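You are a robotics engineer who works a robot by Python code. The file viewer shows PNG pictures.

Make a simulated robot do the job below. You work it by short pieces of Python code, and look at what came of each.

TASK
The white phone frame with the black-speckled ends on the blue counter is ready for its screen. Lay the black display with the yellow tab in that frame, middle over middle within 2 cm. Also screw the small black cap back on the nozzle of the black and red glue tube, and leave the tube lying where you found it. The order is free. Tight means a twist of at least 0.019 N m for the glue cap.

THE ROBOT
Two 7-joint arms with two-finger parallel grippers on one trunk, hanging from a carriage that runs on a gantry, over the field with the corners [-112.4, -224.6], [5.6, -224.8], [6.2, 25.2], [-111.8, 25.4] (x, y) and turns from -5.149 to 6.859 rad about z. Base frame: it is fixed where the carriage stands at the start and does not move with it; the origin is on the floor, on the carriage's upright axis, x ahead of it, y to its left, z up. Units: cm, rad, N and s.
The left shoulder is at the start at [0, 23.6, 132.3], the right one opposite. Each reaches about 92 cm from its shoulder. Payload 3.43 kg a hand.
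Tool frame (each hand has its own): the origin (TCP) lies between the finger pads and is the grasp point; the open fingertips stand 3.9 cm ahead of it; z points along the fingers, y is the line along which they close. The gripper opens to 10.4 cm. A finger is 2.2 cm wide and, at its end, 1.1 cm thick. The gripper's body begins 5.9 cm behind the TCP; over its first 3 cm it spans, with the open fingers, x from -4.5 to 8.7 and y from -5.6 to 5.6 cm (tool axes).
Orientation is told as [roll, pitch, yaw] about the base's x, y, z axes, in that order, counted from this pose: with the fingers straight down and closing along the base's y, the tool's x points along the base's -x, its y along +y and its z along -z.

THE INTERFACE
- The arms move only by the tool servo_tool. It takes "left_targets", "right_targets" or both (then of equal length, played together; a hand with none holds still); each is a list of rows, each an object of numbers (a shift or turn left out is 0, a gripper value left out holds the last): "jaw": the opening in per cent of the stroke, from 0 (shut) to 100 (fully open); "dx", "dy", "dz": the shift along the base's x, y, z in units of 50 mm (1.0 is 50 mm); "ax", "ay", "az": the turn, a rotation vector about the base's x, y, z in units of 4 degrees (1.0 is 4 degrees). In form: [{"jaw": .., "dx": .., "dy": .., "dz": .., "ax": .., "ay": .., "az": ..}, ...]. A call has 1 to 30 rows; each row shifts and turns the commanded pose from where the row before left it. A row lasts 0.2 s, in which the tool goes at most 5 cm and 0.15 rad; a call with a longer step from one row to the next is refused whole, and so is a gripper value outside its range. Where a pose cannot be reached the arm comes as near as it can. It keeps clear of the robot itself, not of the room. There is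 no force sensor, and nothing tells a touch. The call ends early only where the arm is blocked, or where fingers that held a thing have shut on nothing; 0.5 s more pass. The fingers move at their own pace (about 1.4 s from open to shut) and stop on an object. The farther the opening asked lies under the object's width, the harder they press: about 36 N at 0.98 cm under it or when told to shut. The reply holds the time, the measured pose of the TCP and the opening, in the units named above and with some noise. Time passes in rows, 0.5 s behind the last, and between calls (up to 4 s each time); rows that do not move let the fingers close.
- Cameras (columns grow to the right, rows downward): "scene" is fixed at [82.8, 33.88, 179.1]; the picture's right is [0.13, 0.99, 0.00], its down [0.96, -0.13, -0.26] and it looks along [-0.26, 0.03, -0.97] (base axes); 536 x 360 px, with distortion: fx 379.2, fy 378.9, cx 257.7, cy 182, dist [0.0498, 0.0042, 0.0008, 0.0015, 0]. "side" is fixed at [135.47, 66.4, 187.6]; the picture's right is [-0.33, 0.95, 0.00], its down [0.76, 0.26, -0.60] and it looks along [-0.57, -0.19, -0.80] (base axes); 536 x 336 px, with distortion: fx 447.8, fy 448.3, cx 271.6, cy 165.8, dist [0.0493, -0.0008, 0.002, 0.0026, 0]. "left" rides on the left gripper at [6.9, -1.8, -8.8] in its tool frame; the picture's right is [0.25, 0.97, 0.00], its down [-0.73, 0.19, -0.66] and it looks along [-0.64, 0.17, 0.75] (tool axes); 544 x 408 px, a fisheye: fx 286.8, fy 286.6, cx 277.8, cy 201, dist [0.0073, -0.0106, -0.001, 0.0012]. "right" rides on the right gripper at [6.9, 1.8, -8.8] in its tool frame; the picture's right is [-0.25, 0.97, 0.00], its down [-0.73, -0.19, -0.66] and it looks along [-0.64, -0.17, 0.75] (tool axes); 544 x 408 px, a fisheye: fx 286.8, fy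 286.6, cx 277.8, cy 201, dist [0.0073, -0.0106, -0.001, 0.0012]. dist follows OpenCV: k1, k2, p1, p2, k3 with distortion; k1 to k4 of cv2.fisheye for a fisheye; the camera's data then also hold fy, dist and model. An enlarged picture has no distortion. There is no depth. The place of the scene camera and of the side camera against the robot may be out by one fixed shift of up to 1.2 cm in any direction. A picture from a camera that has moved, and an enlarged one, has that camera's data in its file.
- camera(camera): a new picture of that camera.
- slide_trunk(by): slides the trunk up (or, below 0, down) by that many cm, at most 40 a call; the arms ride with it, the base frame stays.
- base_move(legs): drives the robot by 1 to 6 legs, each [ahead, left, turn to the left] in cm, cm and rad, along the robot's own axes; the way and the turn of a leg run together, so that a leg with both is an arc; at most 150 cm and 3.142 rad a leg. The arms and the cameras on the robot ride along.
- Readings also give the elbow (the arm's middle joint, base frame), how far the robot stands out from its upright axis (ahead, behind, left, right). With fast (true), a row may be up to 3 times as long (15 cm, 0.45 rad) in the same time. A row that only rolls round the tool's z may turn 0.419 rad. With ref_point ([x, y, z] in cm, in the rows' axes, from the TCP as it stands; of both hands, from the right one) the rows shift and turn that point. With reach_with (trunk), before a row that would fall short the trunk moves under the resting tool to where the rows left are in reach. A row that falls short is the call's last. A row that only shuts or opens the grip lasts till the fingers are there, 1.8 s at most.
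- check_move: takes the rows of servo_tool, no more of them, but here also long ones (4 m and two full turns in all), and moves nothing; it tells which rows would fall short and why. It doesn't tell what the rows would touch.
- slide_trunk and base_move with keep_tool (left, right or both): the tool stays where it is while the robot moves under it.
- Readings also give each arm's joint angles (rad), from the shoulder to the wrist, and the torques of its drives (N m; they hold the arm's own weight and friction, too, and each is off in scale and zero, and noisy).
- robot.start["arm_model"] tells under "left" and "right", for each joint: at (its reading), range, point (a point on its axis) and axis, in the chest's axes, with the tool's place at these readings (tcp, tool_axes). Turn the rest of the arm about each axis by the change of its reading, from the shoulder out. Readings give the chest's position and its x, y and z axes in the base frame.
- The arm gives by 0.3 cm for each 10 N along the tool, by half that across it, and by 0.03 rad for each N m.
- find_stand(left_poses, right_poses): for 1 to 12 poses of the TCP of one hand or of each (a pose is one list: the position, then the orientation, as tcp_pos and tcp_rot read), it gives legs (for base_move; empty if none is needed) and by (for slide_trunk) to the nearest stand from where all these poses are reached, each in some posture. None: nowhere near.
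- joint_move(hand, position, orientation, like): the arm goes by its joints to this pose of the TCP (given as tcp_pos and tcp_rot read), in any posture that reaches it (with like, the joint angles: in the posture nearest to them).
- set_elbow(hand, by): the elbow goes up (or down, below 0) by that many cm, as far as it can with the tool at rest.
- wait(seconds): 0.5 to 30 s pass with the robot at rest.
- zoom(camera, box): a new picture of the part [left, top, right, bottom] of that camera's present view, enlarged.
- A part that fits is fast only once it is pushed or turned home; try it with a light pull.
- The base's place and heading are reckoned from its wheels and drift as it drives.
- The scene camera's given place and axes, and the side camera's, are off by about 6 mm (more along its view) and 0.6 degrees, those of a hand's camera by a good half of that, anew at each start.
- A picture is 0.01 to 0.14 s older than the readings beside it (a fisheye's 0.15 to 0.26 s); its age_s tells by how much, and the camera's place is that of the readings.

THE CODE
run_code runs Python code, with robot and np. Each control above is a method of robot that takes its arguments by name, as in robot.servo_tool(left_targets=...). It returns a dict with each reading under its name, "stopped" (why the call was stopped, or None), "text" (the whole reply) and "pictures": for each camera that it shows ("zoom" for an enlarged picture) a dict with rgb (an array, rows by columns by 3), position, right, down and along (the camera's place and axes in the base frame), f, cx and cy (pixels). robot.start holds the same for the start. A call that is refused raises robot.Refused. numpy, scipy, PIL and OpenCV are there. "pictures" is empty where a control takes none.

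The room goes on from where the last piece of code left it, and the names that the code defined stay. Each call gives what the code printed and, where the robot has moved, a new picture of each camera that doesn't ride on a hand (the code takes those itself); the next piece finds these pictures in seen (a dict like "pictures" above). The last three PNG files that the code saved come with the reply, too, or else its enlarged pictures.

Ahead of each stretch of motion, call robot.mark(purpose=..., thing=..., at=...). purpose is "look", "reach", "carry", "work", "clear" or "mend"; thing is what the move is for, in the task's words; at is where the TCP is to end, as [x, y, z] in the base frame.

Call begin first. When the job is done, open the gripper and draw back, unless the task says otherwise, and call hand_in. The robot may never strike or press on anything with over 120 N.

Request:
begin()

```text
The code runs in /workdir/runs/start0.
clock: 0.0
left_tcp_pos: [31.83, 48.59, 106.03]
left_tcp_rot: [0.002, 0.0, -0.001]
left_grip_width: 10.39
left_joint angles: [0.665, -0.658, 1.606, 1.114, 1.847, 2.861, 1.182]
left_joint torques: [0.1, 8.93, 15.94, 8.11, 0.19, -0.04, 0.12]
left_elbow: [4.39, 27.06, 112.98]
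right_tcp_pos: [40.22, 1.44, 101.77]
right_tcp_rot: [-0.001, 0.0, -0.001]
right_grip_width: 10.39
right_joint angles: [-0.557, -0.148, 1.021, 1.187, 1.847, 2.861, 2.403]
right_joint torques: [0.67, 12.85, 13.75, 11.88, -0.07, 0.09, -0.06]
right_elbow: [10.42, -17.14, 108.65]
trunk travel left (down, up): [-33.6, 30.4]
robot x, y, heading: [0.25, 0.36, -0.0]
stands out: [46.6, 16.8, 55.2, 33.4]
chest position: [-0.0, -0.04, 132.22]
chest axes: [[1.0, 0.0, 0.0], [0.0, 1.0, 0.0], [0.0, 0.0, 1.0]]
at 0 s; pictures: scene, side
```

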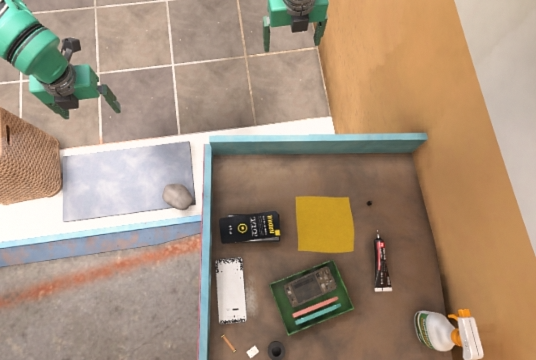

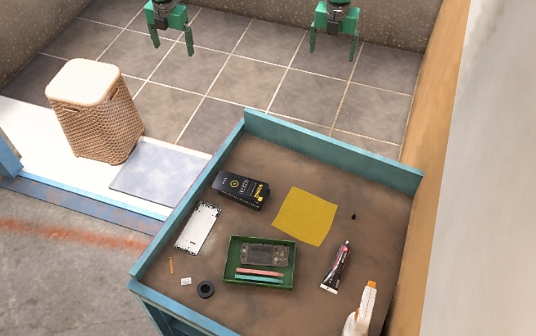

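```python
print(robot.start.keys())
print(robot.start['arm_model'])
for k,v in robot.start['pictures'].items():
    print(k,{a:b for a,b in v.items() if a!='rgb'})
from PIL import Image
def sv(p,n): Image.fromarray(p['rgb'].astype(np.uint8)).save(n)
z1=robot.zoom(camera='scene',box=[195,180,345,340])['pictures']['zoom']
print({a:b for a,b in z1.items() if a!='rgb'}, z1['rgb'].shape)
z2=robot.zoom(camera='side',box=[160,150,310,280])['pictures']['zoom']
z3=robot.zoom(camera='scene',box=[330,190,430,300])['pictures']['zoom']
sv(z1,'a.png');sv(z2,'b.png');sv(z3,'c.png')
```

```text
dict_keys(['stopped', 'text', 'clock', 'left_tcp_pos', 'left_tcp_rot', 'left_grip_width', 'left_joint angles', 'left_joint torques', 'left_elbow', 'right_tcp_pos', 'right_tcp_rot', 'right_grip_width', 'right_joint angles', 'right_joint torques', 'right_elbow', 'trunk travel left (down, up)', 'robot x, y, heading', 'stands out', 'chest position', 'chest axes', 'pictures', 'arm_model'])
{'left': {'at': [0.66567, -0.65869, 1.605, 1.11404, 1.84691, 2.8599, 1.18124], 'range': [[-1.8675, 1.8675], [-1.15192, 2.16421], [-0.45379, 1.65806], [0.03491, 2.56563], [-2.86234, 2.86234], [-2.86234, 2.86234], [-3.00197, 3.00197]], 'point': [[0.0, 23.59, 10.28], [0.0, 23.59, 0.0], [-7.78, 17.48, -12.78], [4.26, 26.93, -19.2], [14.01, 34.59, -16.84], [31.79, 48.55, -4.8], [31.79, 48.55, -11.8]], 'axis': [[0.0, 0.0, 1.0], [0.6176, -0.7865, 0.0], [0.6176, -0.7865, 0.0], [0.6176, -0.7865, 0.0], [-0.6941, -0.5451, -0.4702], [-0.8011, -0.3289, 0.5001], [0.0, -0.0001, 1.0]], 'slides': [False, False, False, False, False, False, False], 'tcp': [31.79, 48.56, -26.25], 'tool_axes': [[-1.0, 0.0, 0.0], [0.0, 1.0, 0.0001], [0.0, 0.0001, -1.0]]}, 'right': {'at': [-0.55624, -0.14765, 1.02137, 1.18682, 1.84708, 2.86007, 2.40332],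 'range': [[-1.8675, 1.8675], [-1.15192, 2.16421], [-0.45379, 1.65806], [0.03491, 2.56563], [-2.86234, 2.86234], [-2.86234, 2.86234], [-3.00197, 3.00197]], 'point': [[0.0, -23.59, 10.28], [0.0, -23.59, 0.0], [-2.02, -24.85, -15.99], [10.55, -17.03, -23.5], [21.08, -10.48, -21.14], [40.28, 1.45, -9.09], [40.28, 1.45, -16.09]], 'axis': [[0.0, 0.0, -1.0], [0.528, -0.8492, 0.0], [0.528, -0.8492, 0.0], [0.528, -0.8492, 0.0], [0.7494, 0.4659, 0.4704], [0.5829, 0.6406, -0.4999], [0.0002, 0.0003, -1.0]], 'slides': [False, False, False, False, False, False, False], 'tcp': [40.28, 1.46, -30.54], 'tool_axes': [[-1.0, 0.0001, -0.0002], [0.0001, 1.0, 0.0003], [0.0002, 0.0003, -1.0]]}}
scene {'position': array([ 82.8 ,  33.88, 179.1 ]), 'right': array([0.1325, 0.9912, 0.    ]), 'down': array([ 0.9566, -0.1279, -0.2618]), 'along': array([-0.2595,  0.0347, -0.9651]), 'f': 379.2, 'cx': 257.7, 'cy': 182.0, 'fy': 378.9, 'dist': array([0.0498, 0.0042, 0.0008, 0.0015, 0.    ]), 'model': 'radial', 'age_s': 0.031}
right {'position': array([ 33.57,   3.32, 110.52]), 'right': array([ 2.524e-01,  9.677e-01, -1.000e-04]), 'down': array([ 0.729 , -0.1901,  0.6576]), 'along': array([ 0.6363, -0.166 , -0.7534]), 'f': 286.8, 'cx': 277.8, 'cy': 201.0, 'fy': 286.6, 'dist': array([ 0.0073, -0.0106, -0.001 ,  0.0012]), 'model': 'fisheye', 'age_s': 0.211}
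left {'position': array([ 24.89,  46.74, 114.77]), 'right': array([-0.2541,  0.9672, -0.0018]), 'down': array([0.729 , 0.1927, 0.6568]), 'along': array([ 0.6356,  0.1656, -0.754 ]), 'f': 286.8, 'cx': 277.8, 'cy': 201.0, 'fy': 286.6, 'dist': array([ 0.0073, -0.0106, -0.001 ,  0.0012]), 'model': 'fisheye', 'age_s': 0.222}
side {'position': array([135.47,  66.4 , 187.6 ]), 'right': array([-0.3253,  0.9456,  0.    ]), 'down': array([ 0.7575,  0.2606, -0.5985]), 'along': array([-0.566 , -0.1947, -0.8011]), 'f': 447.8, 'cx': 271.6, 'cy': 165.8, 'fy': 448.3, 'dist': array([ 0.0493, -0.0008,  0.002 ,  0.0026,  0.    ]), 'model': 'radial', 'age_s': 0.051}
{'position': array([ 82.8 ,  33.88, 179.1 ]), 'right': array([0.1325, 0.9912, 0.    ]), 'down': array([ 0.9566, -0.1279, -0.2618]), 'along': array([-0.2595,  0.0347, -0.9651]), 'f': 854.3, 'cx': 240.5, 'cy': 4.4, 'age_s': 0.031} (357, 536, 3)
at 0 s; pictures: a.png, b.png, c.png
```

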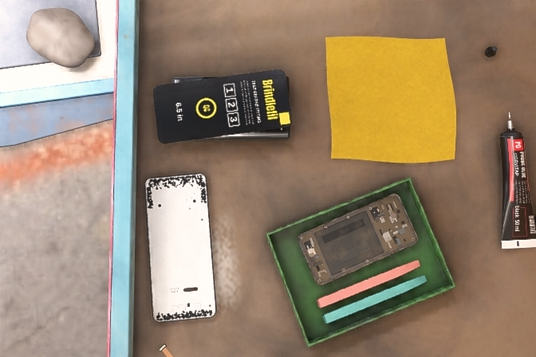

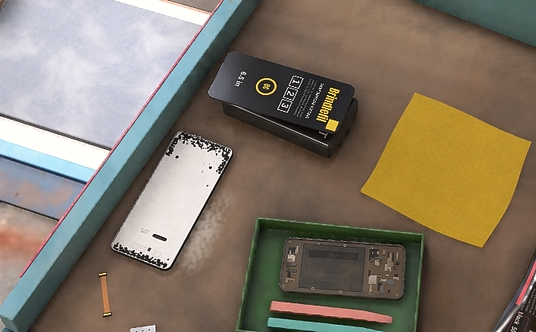

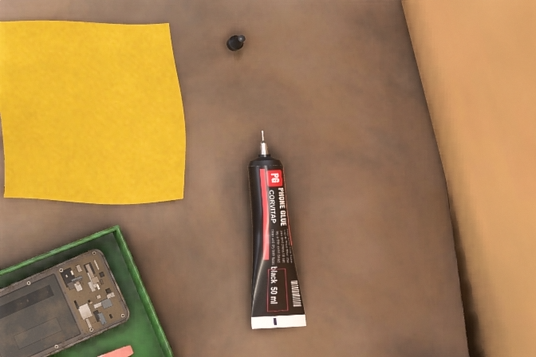

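```python
def zm(cam,cx,cy,w,h=None):
    if h is None: h=w*(360/536 if cam=='scene' else 336/536 if cam=='side' else 408/544)
    return robot.zoom(camera=cam,box=[cx-w/2,cy-h/2,cx+w/2,cy+h/2])['pictures']['zoom']
def sv(p,n,s=2):
    im=Image.fromarray(p['rgb'].astype(np.uint8)); im=im.resize((im.width*s,im.height*s),Image.BICUBIC); im.save(n)
d1=zm('scene',250,226,88); d2=zm('side',242,189,88)
sv(d1,'a.png');sv(d2,'b.png')
sv(robot.start['pictures']['right'],'c.png')
```

```text
at 0 s; pictures: a.png, b.png, c.png
```

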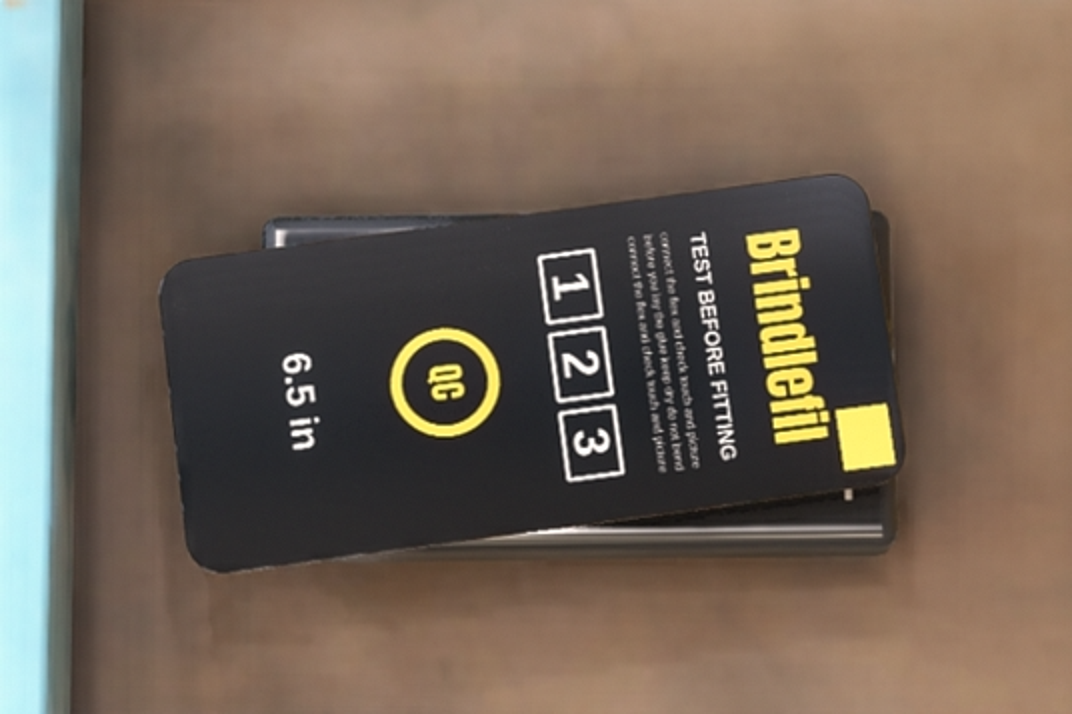

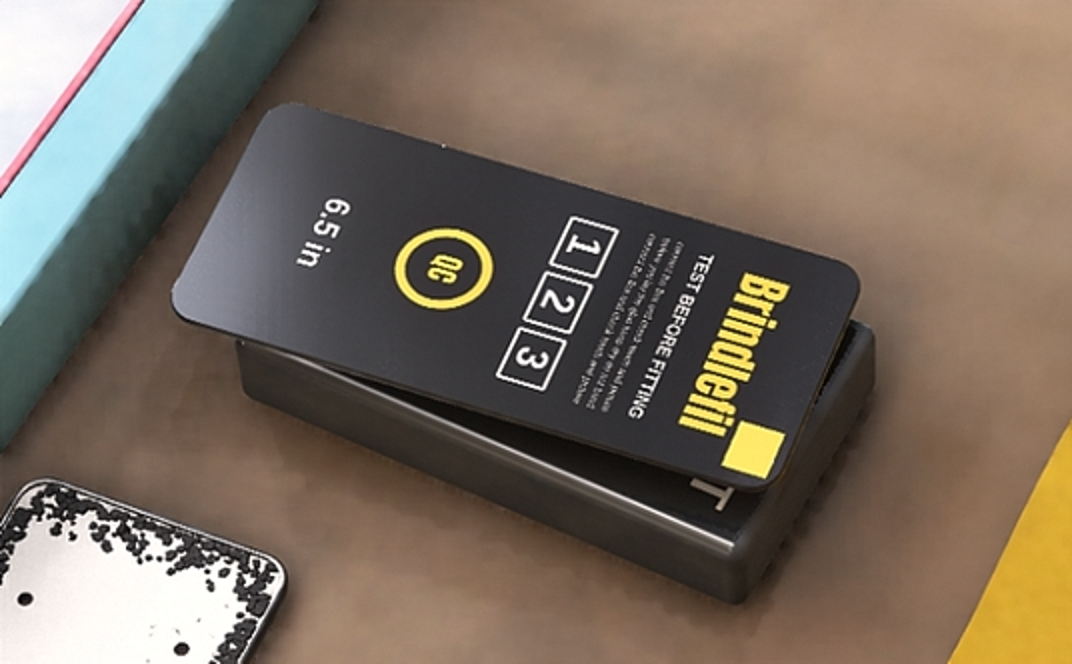

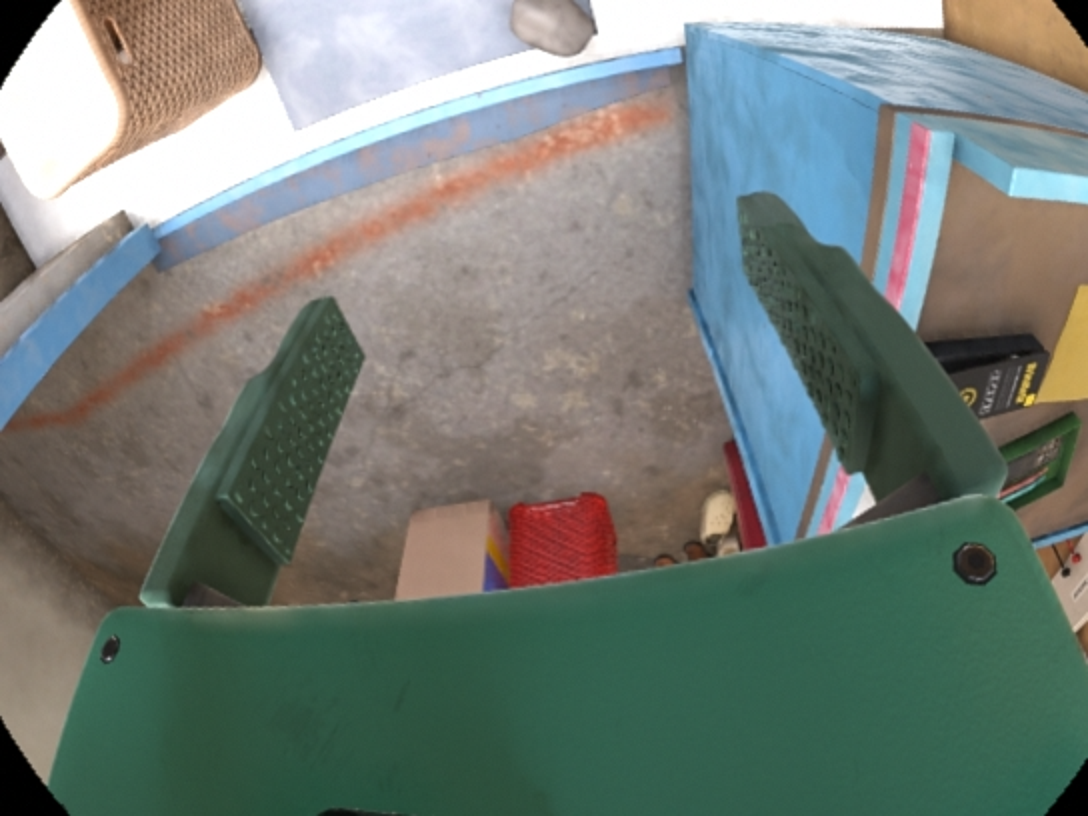

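```python
f1=zm('scene',232,290,120); f2=zm('side',198,228,100)
sv(f1,'a.png');sv(f2,'b.png')
sv(robot.start['pictures']['left'],'c.png')
```

```text
at 0 s; pictures: a.png, b.png, c.png
```

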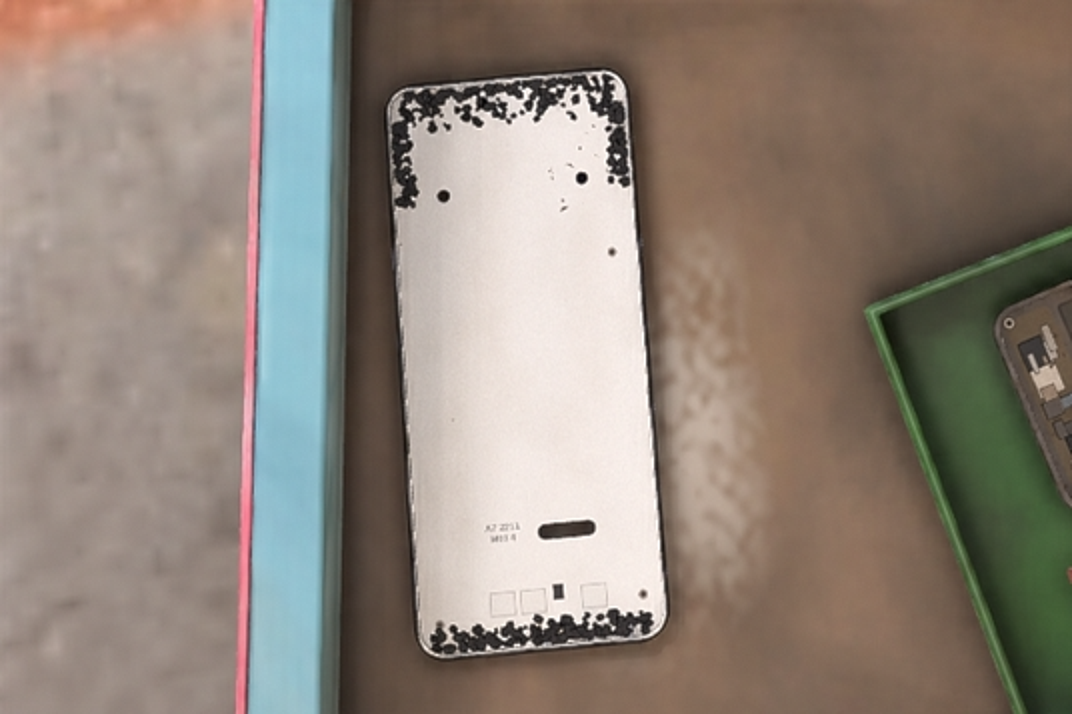

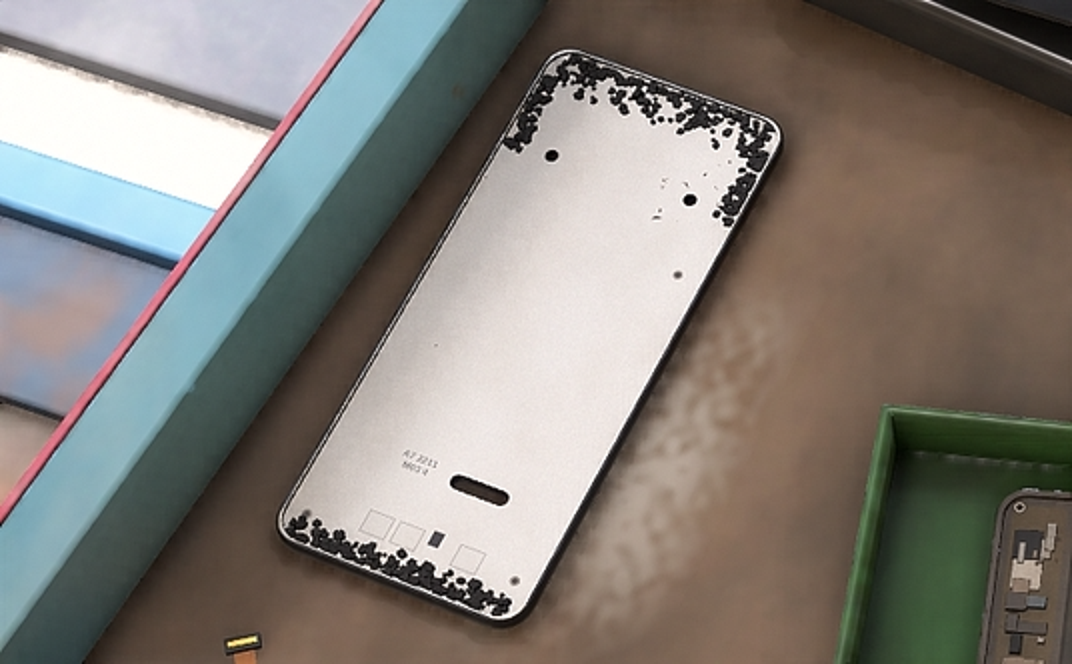

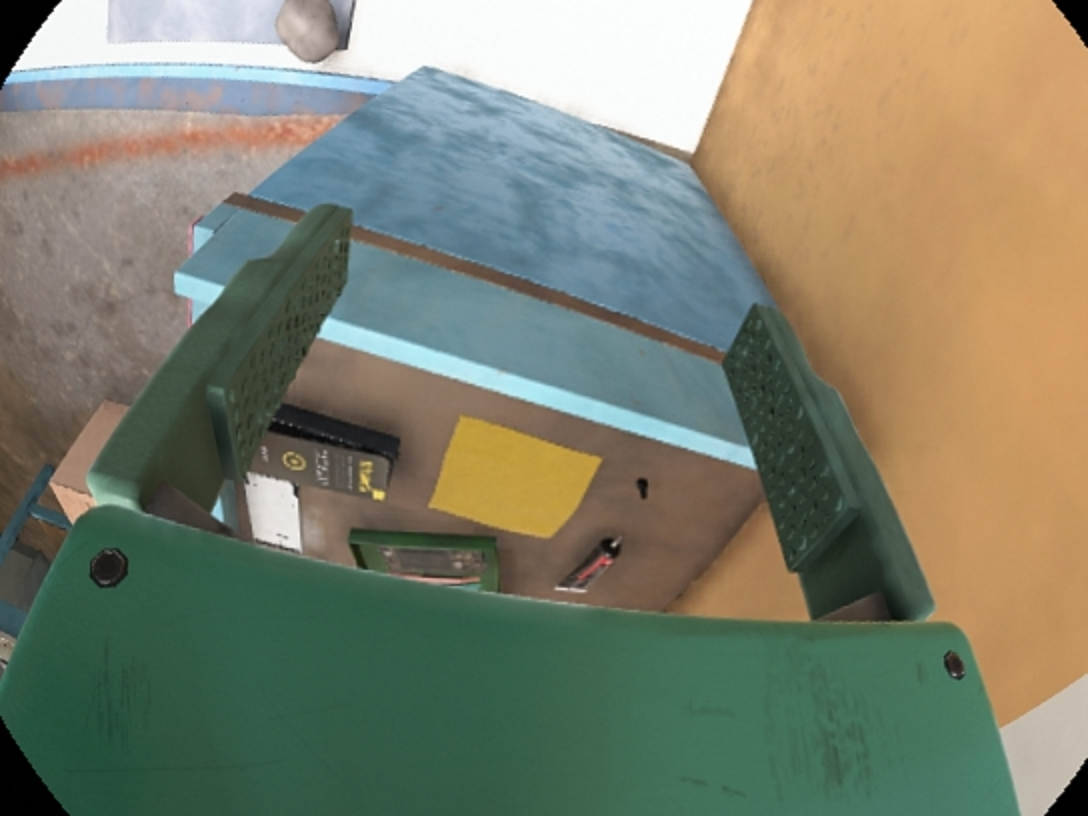

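```python
t1=zm('scene',380,261,110); t2=zm('side',338,266,100)
sv(t1,'a.png');sv(t2,'b.png')
c1=zm('scene',369,204,30); c2=zm('side',353,216,30)
im=np.vstack([c1['rgb'],c2['rgb']]); Image.fromarray(im.astype(np.uint8)).save('c.png')
print(c1['rgb'].shape,c2['rgb'].shape,c1['f'],c2['f'])
```

```text
(357, 536, 3) (332, 536, 3) 5998.7 7012.6
at 0 s; pictures: a.png, b.png, c.png
```

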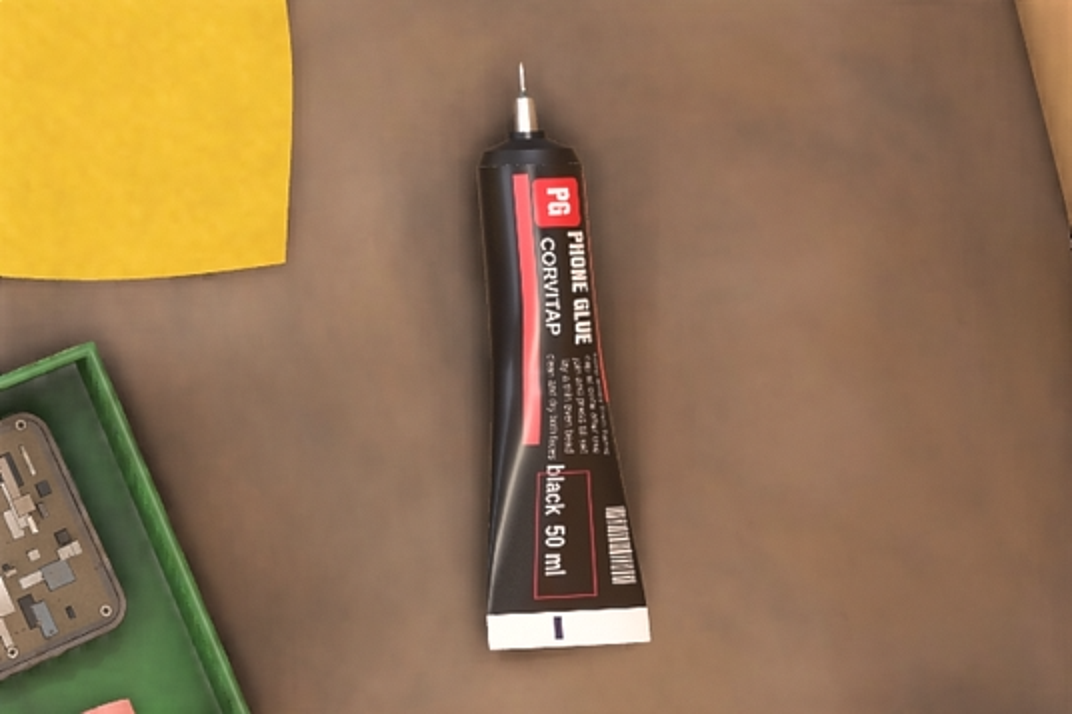

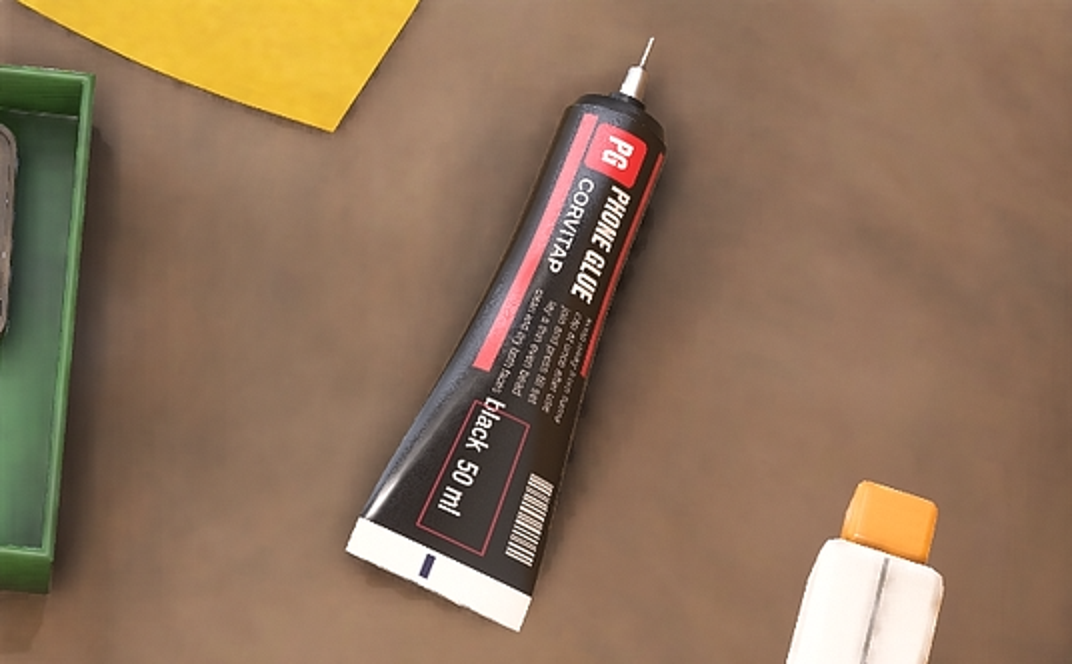

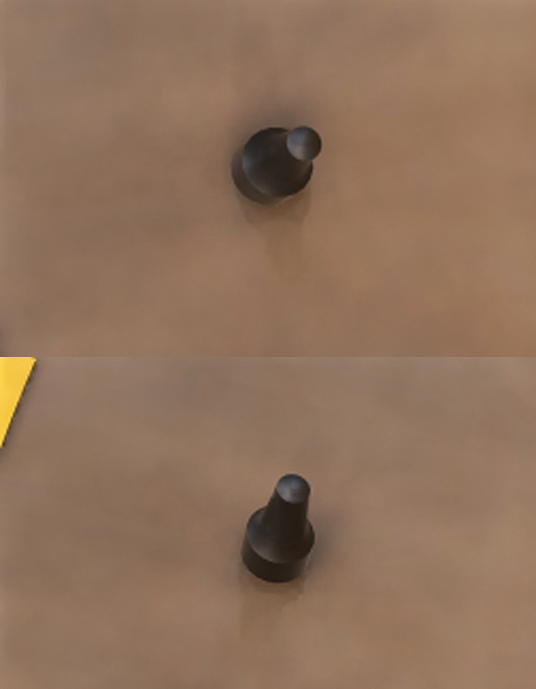

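```python
import cv2
from scipy.spatial.transform import Rotation as Ro
np.set_printoptions(precision=3,suppress=True,linewidth=150)
def axes(p): return np.array([p['right'],p['down'],p['along']],float)
def ray(p,u,v):
    fy=p.get('fy',p['f'])
    K=np.array([[p['f'],0,p['cx']],[0,fy,p['cy']],[0,0,1.]])
    pt=np.array([[[u,v]]],float)
    if p.get('model')=='fisheye': x,y=cv2.fisheye.undistortPoints(pt,K,np.array(p['dist'],float))[0,0]
    elif p.get('model')=='radial': x,y=cv2.undistortPoints(pt,K,np.array(p['dist'],float))[0,0]
    else: x,y=(u-p['cx'])/p['f'],(v-p['cy'])/fy
    d=np.array([x,y,1.])@axes(p)
    return np.array(p['position'],float),d/np.linalg.norm(d)
def proj(p,X):
    X=np.atleast_2d(np.array(X,float)); c=(X-np.array(p['position']))@axes(p).T
    fy=p.get('fy',p['f'])
    K=np.array([[p['f'],0,p['cx']],[0,fy,p['cy']],[0,0,1.]])
    if p.get('model')=='fisheye': return cv2.fisheye.projectPoints(c[None],np.zeros(3),np.zeros(3),K,np.array(p['dist'],float))[0].reshape(-1,2)
    d=np.array(p['dist'],float) if p.get('model')=='radial' else np.zeros(5)
    return cv2.projectPoints(c,np.zeros(3),np.zeros(3),K,d)[0].reshape(-1,2)
def tri(*rs):
    A=np.zeros((3,3));b=np.zeros(3)
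    for o,d in rs:
        M=np.eye(3)-np.outer(d,d);A+=M;b+=M@o
    X=np.linalg.solve(A,b)
    return X,[round(float(np.linalg.norm(np.cross(X-o,d))),2) for o,d in rs]
def onz(r,z): o,d=r; return o+d*(z-o[2])/d[2]
def r2(p,u,v,s=2): return ray(p,(u+.5)/s-.5,(v+.5)/s-.5)
P={'QC':(r2(d1,445,382),r2(d2,443,268)),
'tab_corner':(r2(d1,896,463),r2(d2,767,478)),
'tab_c2':(r2(d1,836,410),r2(d2,738,421)),
'box1':(r2(d1,537,255),r2(d2,571,215)),
'box3':(r2(d1,567,483),r2(d2,497,377)),
'f_h1':(r2(f1,443,196),r2(f2,552,155)),
'f_h2':(r2(f1,581,178),r2(f2,689,200)),
'f_s1':(r2(f1,612,252),r2(f2,678,275)),
'f_s2':(r2(f1,643,594),r2(f2,514,581)),
'f_sq':(r2(f1,558,591),r2(f2,436,539)),
'needle':(r2(t1,521,63),r2(t2,652,38)),
'noz_top':(r2(t1,524,98),r2(t2,639,70)),
'crimpL':(r2(t1,489,650),r2(t2,346,550)),
'crimpR':(r2(t1,650,641),r2(t2,520,631)),
'mark':(r2(t1,558,628),r2(t2,427,566)),
'PG':(r2(t1,558,202),r2(t2,617,154)),
'cloth':(r2(t1,286,263),r2(t2,333,131)),
'captop':(ray(c1,304,143),ray(c2,293,488-357)),
'capbase':(ray(c1,267,170),ray(c2,275,556-357)),
'capsh':(ray(c1,277,162),ray(c2,280,535-357)),
'tray':(r2(f1,868,312),r2(f2,886,407)),
}
for k,v in P.items(): print(k,*tri(*v))
L0=robot.start['pictures']['left']
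l1=zm('left',310,265,90); sv(l1,'a.png')
l2=zm('left',160,235,120); sv(l2,'b.png')
s3=zm('side',300,200,300); sv(s3,'c.png')
```

```text
QC [67.808 31.613 78.062] [0.19, 0.19]
tab_corner [70.908 41.222 78.027] [0.21, 0.21]
tab_c2 [69.601 40.047 78.052] [0.25, 0.25]
box1 [65.25  33.995 77.996] [0.19, 0.19]
box3 [70.359 34.019 78.037] [0.17, 0.17]
f_h1 [78.136 24.614 74.787] [0.19, 0.19]
f_h2 [78.174 28.742 74.726] [0.22, 0.22]
f_s1 [80.432 29.404 74.75 ] [0.22, 0.22]
f_s2 [90.135 29.095 74.846] [0.26, 0.26]
f_sq [89.718 26.67  74.857] [0.25, 0.25]
needle [72.962 67.766 75.869] [0.29, 0.29]
noz_top [73.93  67.663 75.783] [0.29, 0.29]
crimpL [88.452 63.886 74.544] [0.31, 0.31]
crimpR [88.836 68.456 74.023] [0.32, 0.32]
mark [88.149 65.89  74.452] [0.33, 0.33]
PG [76.942 67.674 76.701] [0.3, 0.3]
cloth [77.455 60.531 74.297] [0.3, 0.3]
captop [65.044 67.593 76.255] [0.28, 0.28]
capbase [65.019 67.635 73.779] [0.3, 0.3]
capsh [65.022 67.608 74.532] [0.29, 0.29]
tray [83.141 36.681 76.521] [0.2, 0.2]
at 0 s; pictures: a.png, b.png, c.png
```

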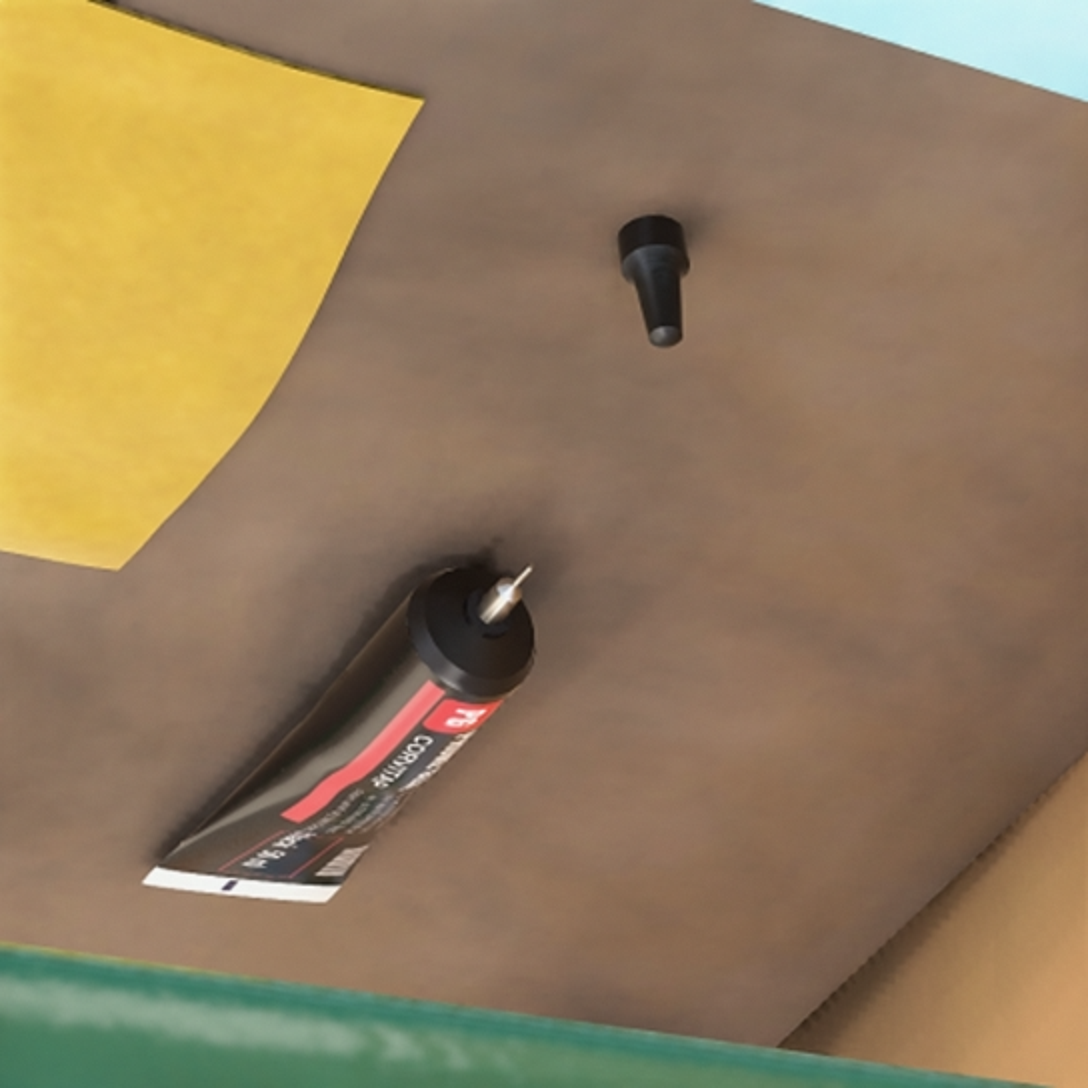

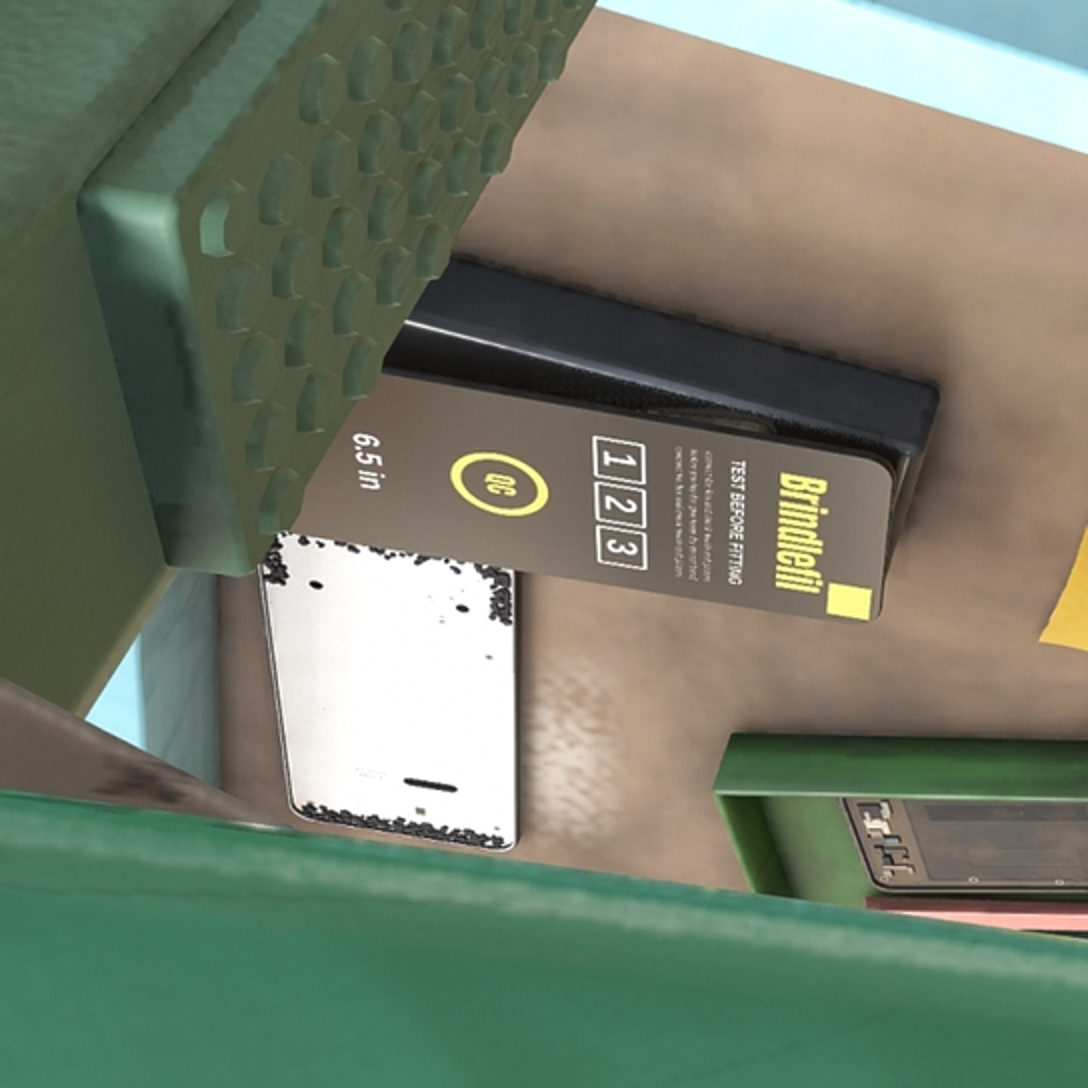

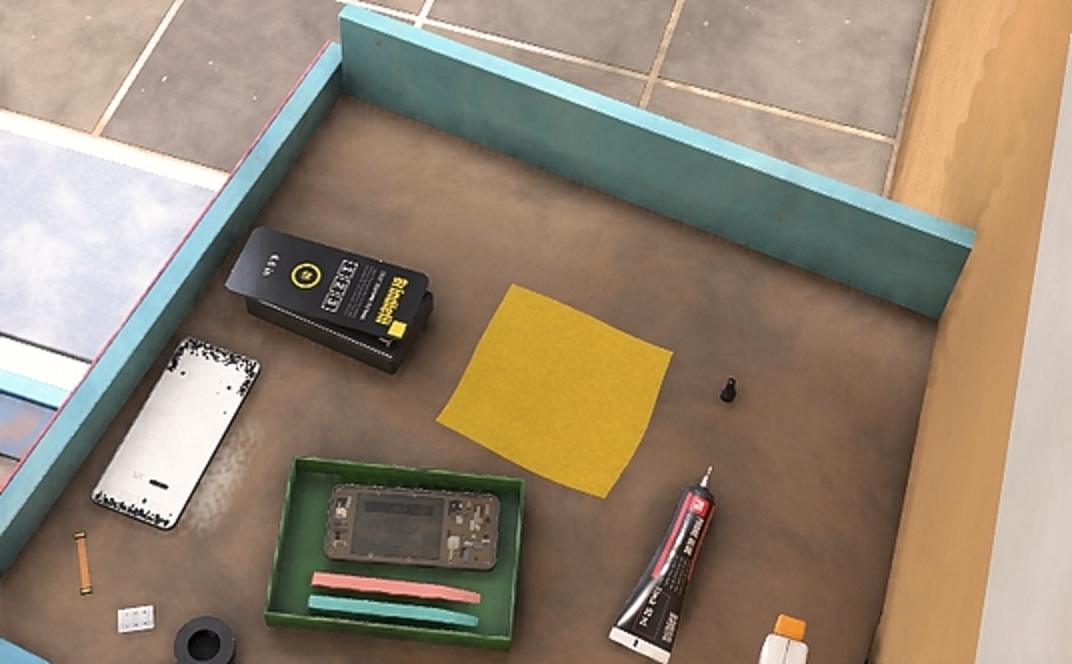

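```python
g1=zm('scene',75,85,130); g2=zm('scene',296,32,95); g3=zm('side',170,30,95); g4=zm('side',335,32,100)
def mosaic(ps,n,cols=2,s=1):
    h=max(p['rgb'].shape[0] for p in ps); w=max(p['rgb'].shape[1] for p in ps)
    rows=(len(ps)+cols-1)//cols
    M=np.zeros((rows*h,cols*w,3),np.uint8)
    for i,p in enumerate(ps):
        a=p['rgb']; M[(i//cols)*h:(i//cols)*h+a.shape[0],(i%cols)*w:(i%cols)*w+a.shape[1]]=a
    im=Image.fromarray(M); im.resize((im.width*s,im.height*s),Image.BICUBIC).save(n); print('tile',w,h)
mosaic([g1,g2,g3,g4],'a.png')
r1=zm('right',480,150,125); sv(r1,'b.png')
s4=zm('scene',340,240,340); sv(s4,'c.png')
```

```text
tile 536 357
at 0 s; pictures: a.png, b.png, c.png
```

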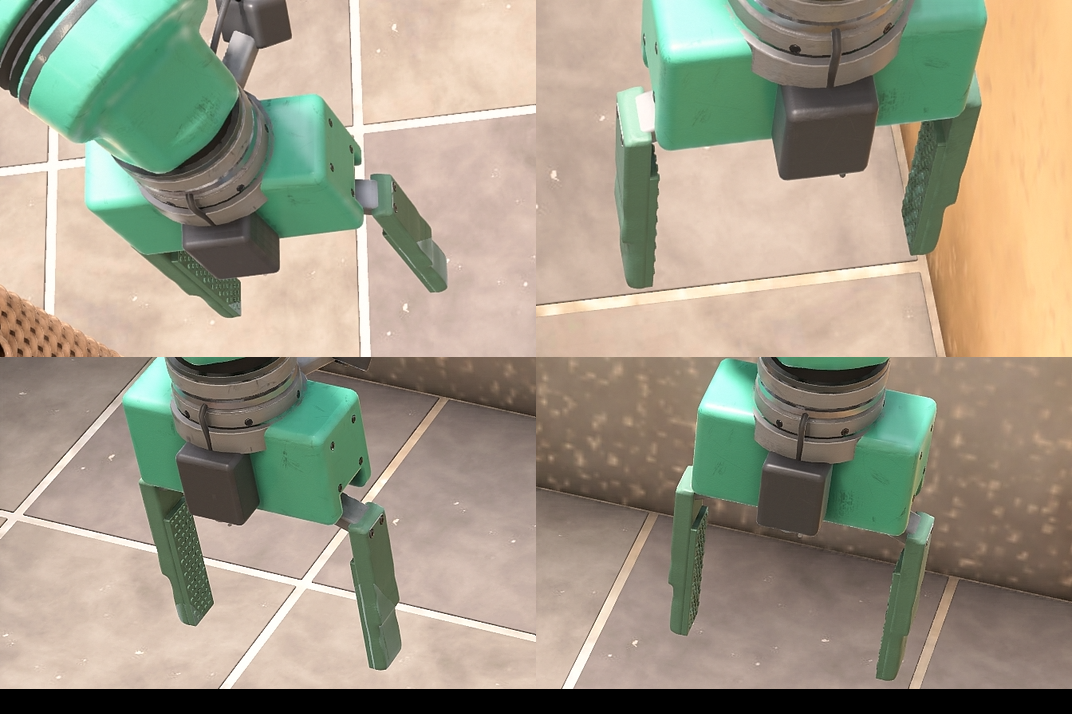

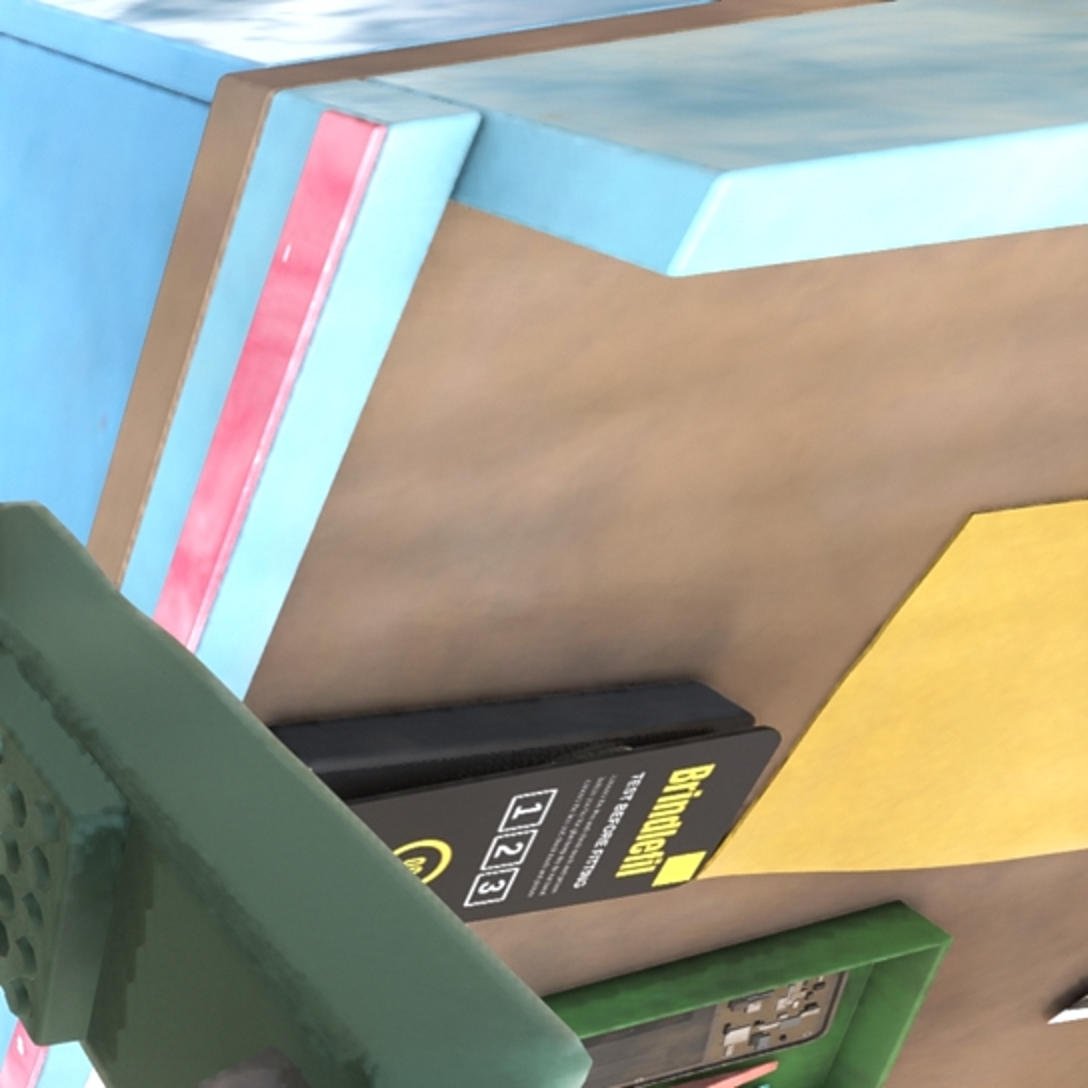

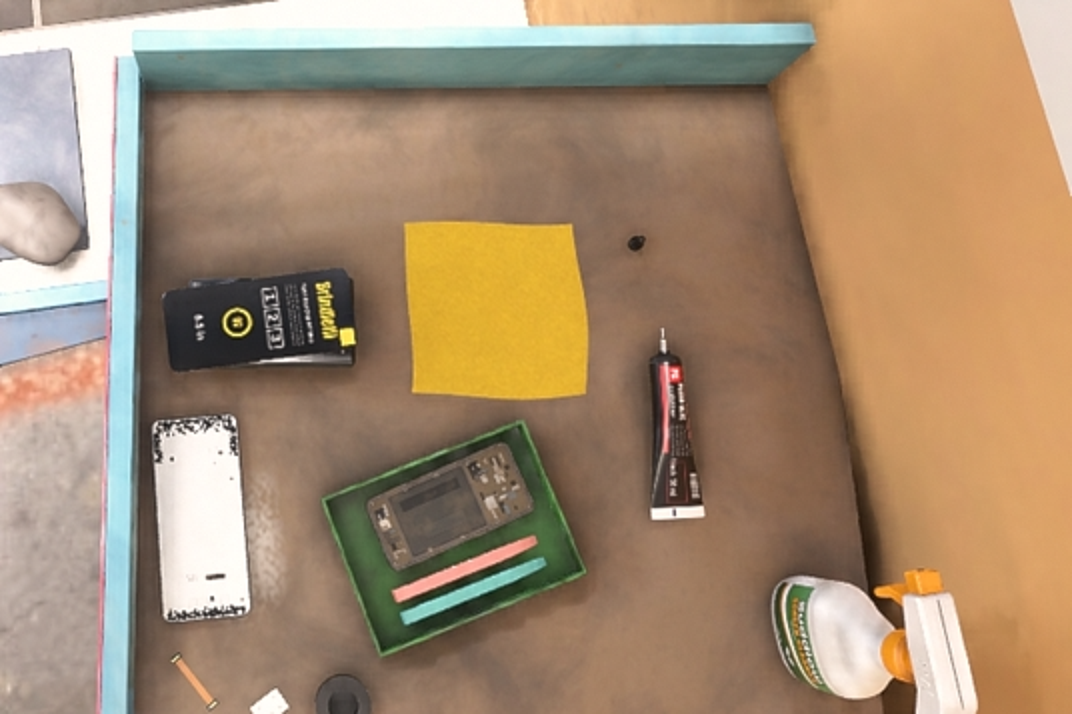

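```python
from scipy.optimize import least_squares
for p in (d1,f1,t1,c1,s4,g1,g2,z1,z3): p['cam']='scene'
for p in (d2,f2,t2,c2,s3,g3,g4,z2): p['cam']='side'
for p in (l1,l2): p['cam']='left'
r1['cam']='right'
_zm=zm
def zm(cam,cx,cy,w,h=None):
    if h is None: h=w*(360/536 if cam=='scene' else 336/536 if cam=='side' else 1)
    r=robot.zoom(camera=cam,box=[cx-w/2,cy-h/2,cx+w/2,cy+h/2]); p=r['pictures']['zoom']; p['cam']=cam; return p
OBS=[]
def ob(p,s,sig=1.0,**kw):
    for k,(u,v) in kw.items(): OBS.append((k,p,(u+.5)/s-.5,(v+.5)/s-.5,sig))
ob(d1,2,QC=(445,382),tabA=(896,463),tabB=(836,410),box1=(537,255),box3=(567,483))
ob(d2,2,QC=(443,268),tabA=(767,478),tabB=(738,421),box1=(571,215),box3=(497,377))
ob(f1,2,h1=(443,196),h2=(581,178),s1=(612,252),s2=(643,594),sq=(558,591),tray=(866,310))
ob(f2,2,h1=(552,155),h2=(689,200),s1=(678,275),s2=(514,581),sq=(436,539),tray=(885,406))
ob(t1,2,needle=(521,63),crimpL=(489,650),crimpR=(650,641),mark=(558,628),clothC=(286,263))
ob(t2,2,needle=(652,38),crimpL=(346,550),crimpR=(520,631),mark=(427,566),clothC=(333,131))
ob(c1,1,sig=2,captop=(304,143)); ob(c2,1,sig=2,captop=(293,488-357))
ob(l1,2,clothB=(424,100),clothC=(120,571),captop=(665,336),needle=(531,567),crimpL=(142,883),crimpR=(328,903),mark=(231,885))
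ob(l2,2,QC=(499,484),tabA=(868,619),tabB=(830,582),box1=(593,435),box3=(597,565),h1=(316,585),h2=(462,608),s1=(489,657),s2=(497,828),sq=(420,811),tray=(714,792))
ob(r1,2,box1=(513,795),box3=(464,906),tabA=(693,881),tabB=(668,856),clothA=(972,514),bd1=(720,172),bd2=(668,275))
ob(s4,2,clothA=(404,223),clothB=(572,224),clothD=(413,392),bd1=(133,32),bd2=(135,50),bd3=(811,24),bd4=(816,42))
ob(s3,2,clothA=(513,284),clothB=(673,352),clothD=(436,421),bd1=(347,4),bd2=(339,15),bd3=(977,232),bd4=(972,248))
CAMS=['scene','side','left','right']
COR={c:np.zeros(6) for c in CAMS}; SH=np.zeros(3)
def fix(p,cor=None,sh=None):
    cor=COR if cor is None else cor; sh=SH if sh is None else sh
    c=cor[p['cam']]; A=axes(p); U,_,Vt=np.linalg.svd(A); A=U@Vt
    q=dict(p); q['position']=np.array(p['position'])+c[:3]@A+(sh if p['cam'] in('scene','side') else 0)
    B=Ro.from_rotvec(c[3:]).as_matrix().T@A
    q['right'],q['down'],q['along']=B
    return q
KNOWN={}
def bundle(verbose=True):
    global COR,SH,PT
    names=sorted({o[0] for o in OBS})
    X0=[KNOWN[n][0] if n in KNOWN else tri(*[ray(fix(p),u,v) for k,p,u,v,s in OBS if k==n])[0] for n in names]
    def res(x):
        cor={c:x[6*i:6*i+6] for i,c in enumerate(CAMS)}; sh=x[24:27]; X=dict(zip(names,x[27:].reshape(-1,3)))
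        r=[];cache={}
        for k,p,u,v,s in OBS:
            if id(p) not in cache: cache[id(p)]=fix(p,cor,sh)
            r+=list((proj(cache[id(p)],X[k])[0]-[u,v])/s)
        for c in CAMS:
            m=1 if c in('scene','side') else .55
            r+=list(cor[c][:3]/(np.array([.35,.35,.5])*m))+list(cor[c][3:]/(.006*m))
        r+=list(sh/.5)
        for n,(x0,s) in KNOWN.items(): r+=list((X[n]-x0)/s)
        return np.array(r)
    s=least_squares(res,np.r_[np.zeros(27),np.ravel(X0)],x_scale='jac')
    x=s.x; COR={c:x[6*i:6*i+6] for i,c in enumerate(CAMS)}; SH=x[24:27]; PT=dict(zip(names,x[27:].reshape(-1,3)))
    sd=np.sqrt(np.diag(np.linalg.inv(s.jac.T@s.jac)))
    print('rms',np.sqrt(np.mean(s.fun[:2*len(OBS)]**2)),'shift',SH)
    for c in CAMS: print(c,COR[c][:3],np.degrees(COR[c][3:]))
    e=np.linalg.norm(s.fun[:2*len(OBS)].reshape(-1,2),axis=1)
    print('worst',[(OBS[i][0],OBS[i][1]['cam'],round(e[i],1)) for i in np.argsort(-e)[:5]])
    if verbose:
        for i,n in enumerate(names): print(n,PT[n],sd[27+3*i:30+3*i])
bundle()
# fingertips check
from PIL import ImageDraw
def draw(p,pts,s=2,col=(255,0,0)):
    im=Image.fromarray(p['rgb'].astype(np.uint8)); im=im.resize((im.width*s,im.height*s),Image.BICUBIC); d=ImageDraw.Draw(im)
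    for u,v in proj(p,pts): 
        u=(u+.5)*s-.5; v=(v+.5)*s-.5; d.ellipse([u-1.5,v-1.5,u+1.5,v+1.5],fill=col)
    return {'rgb':np.array(im)}
def tips(c): return [np.array(c)+[sx*1.1,sy*y,-3.9] for sx in(-1,1) for sy in(-1,1) for y in(5.2,6.3)]
Lc=[31.8,48.57,106.0];Rc=[40.25,1.45,101.73]
mosaic([draw(fix(g1),tips(Rc),1),draw(fix(g2),tips(Lc),1),draw(fix(g3),tips(Rc),1),draw(fix(g4),tips(Lc),1)],'a.png')
```

```text
rms 0.2971153286681421 shift [ 0.359 -0.247 -0.124]
scene [-0.063  0.177 -0.008] [-0.379  0.07   0.207]
side [-0.039  0.012  0.028] [-0.014 -0.054 -0.214]
left [ 0.006 -0.101 -0.115] [ 0.078 -0.056  0.008]
right [ 0.072  0.058 -0.01 ] [-0.02   0.046 -0.004]
worst [('tabB', 'side', np.float64(1.2)), ('box3', 'side', np.float64(1.0)), ('tabA', 'left', np.float64(1.0)), ('tabA', 'right', np.float64(0.9)), ('tray', 'scene', np.float64(0.9))]
QC [69.052 31.445 78.97 ] [0.245 0.196 0.269]
bd1 [44.675 26.074 85.551] [0.187 0.207 0.266]
bd2 [46.405 25.891 85.582] [0.19  0.204 0.263]
bd3 [51.681 82.196 85.504] [0.343 0.334 0.483]
bd4 [53.398 82.079 85.614] [0.339 0.333 0.477]
box1 [66.552 33.813 78.953] [0.237 0.193 0.264]
box3 [71.602 33.824 79.015] [0.251 0.196 0.266]
captop [66.469 66.989 77.512] [0.249 0.249 0.271]
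clothA [61.802 47.13  75.244] [0.239 0.237 0.298]
clothB [63.913 61.802 75.358] [0.257 0.239 0.29 ]
clothC [78.653 60.062 75.396] [0.28  0.241 0.282]
clothD [76.471 45.44  75.302] [0.318 0.243 0.527]
crimpL [89.535 63.369 75.689] [0.314 0.258 0.29 ]
crimpR [89.938 67.871 75.278] [0.318 0.27  0.294]
h1 [79.235 24.491 75.581] [0.279 0.211 0.291]
h2 [79.282 28.585 75.554] [0.278 0.208 0.289]
mark [89.237 65.354 75.608] [0.314 0.263 0.291]
needle [74.24  67.189 77.032] [0.27  0.255 0.276]
s1 [81.515 29.235 75.569] [0.285 0.21  0.29 ]
s2 [91.112 28.91  75.565] [0.316 0.219 0.297]
sq [90.699 26.503 75.579] [0.315 0.219 0.298]
tabA [72.144 40.959 79.032] [0.253 0.202 0.266]
tabB [70.829 39.81  78.962] [0.249 0.2   0.266]
tray [84.171 36.426 77.375] [0.291 0.211 0.282]
tile 536 357
at 0 s; pictures: a.png
```

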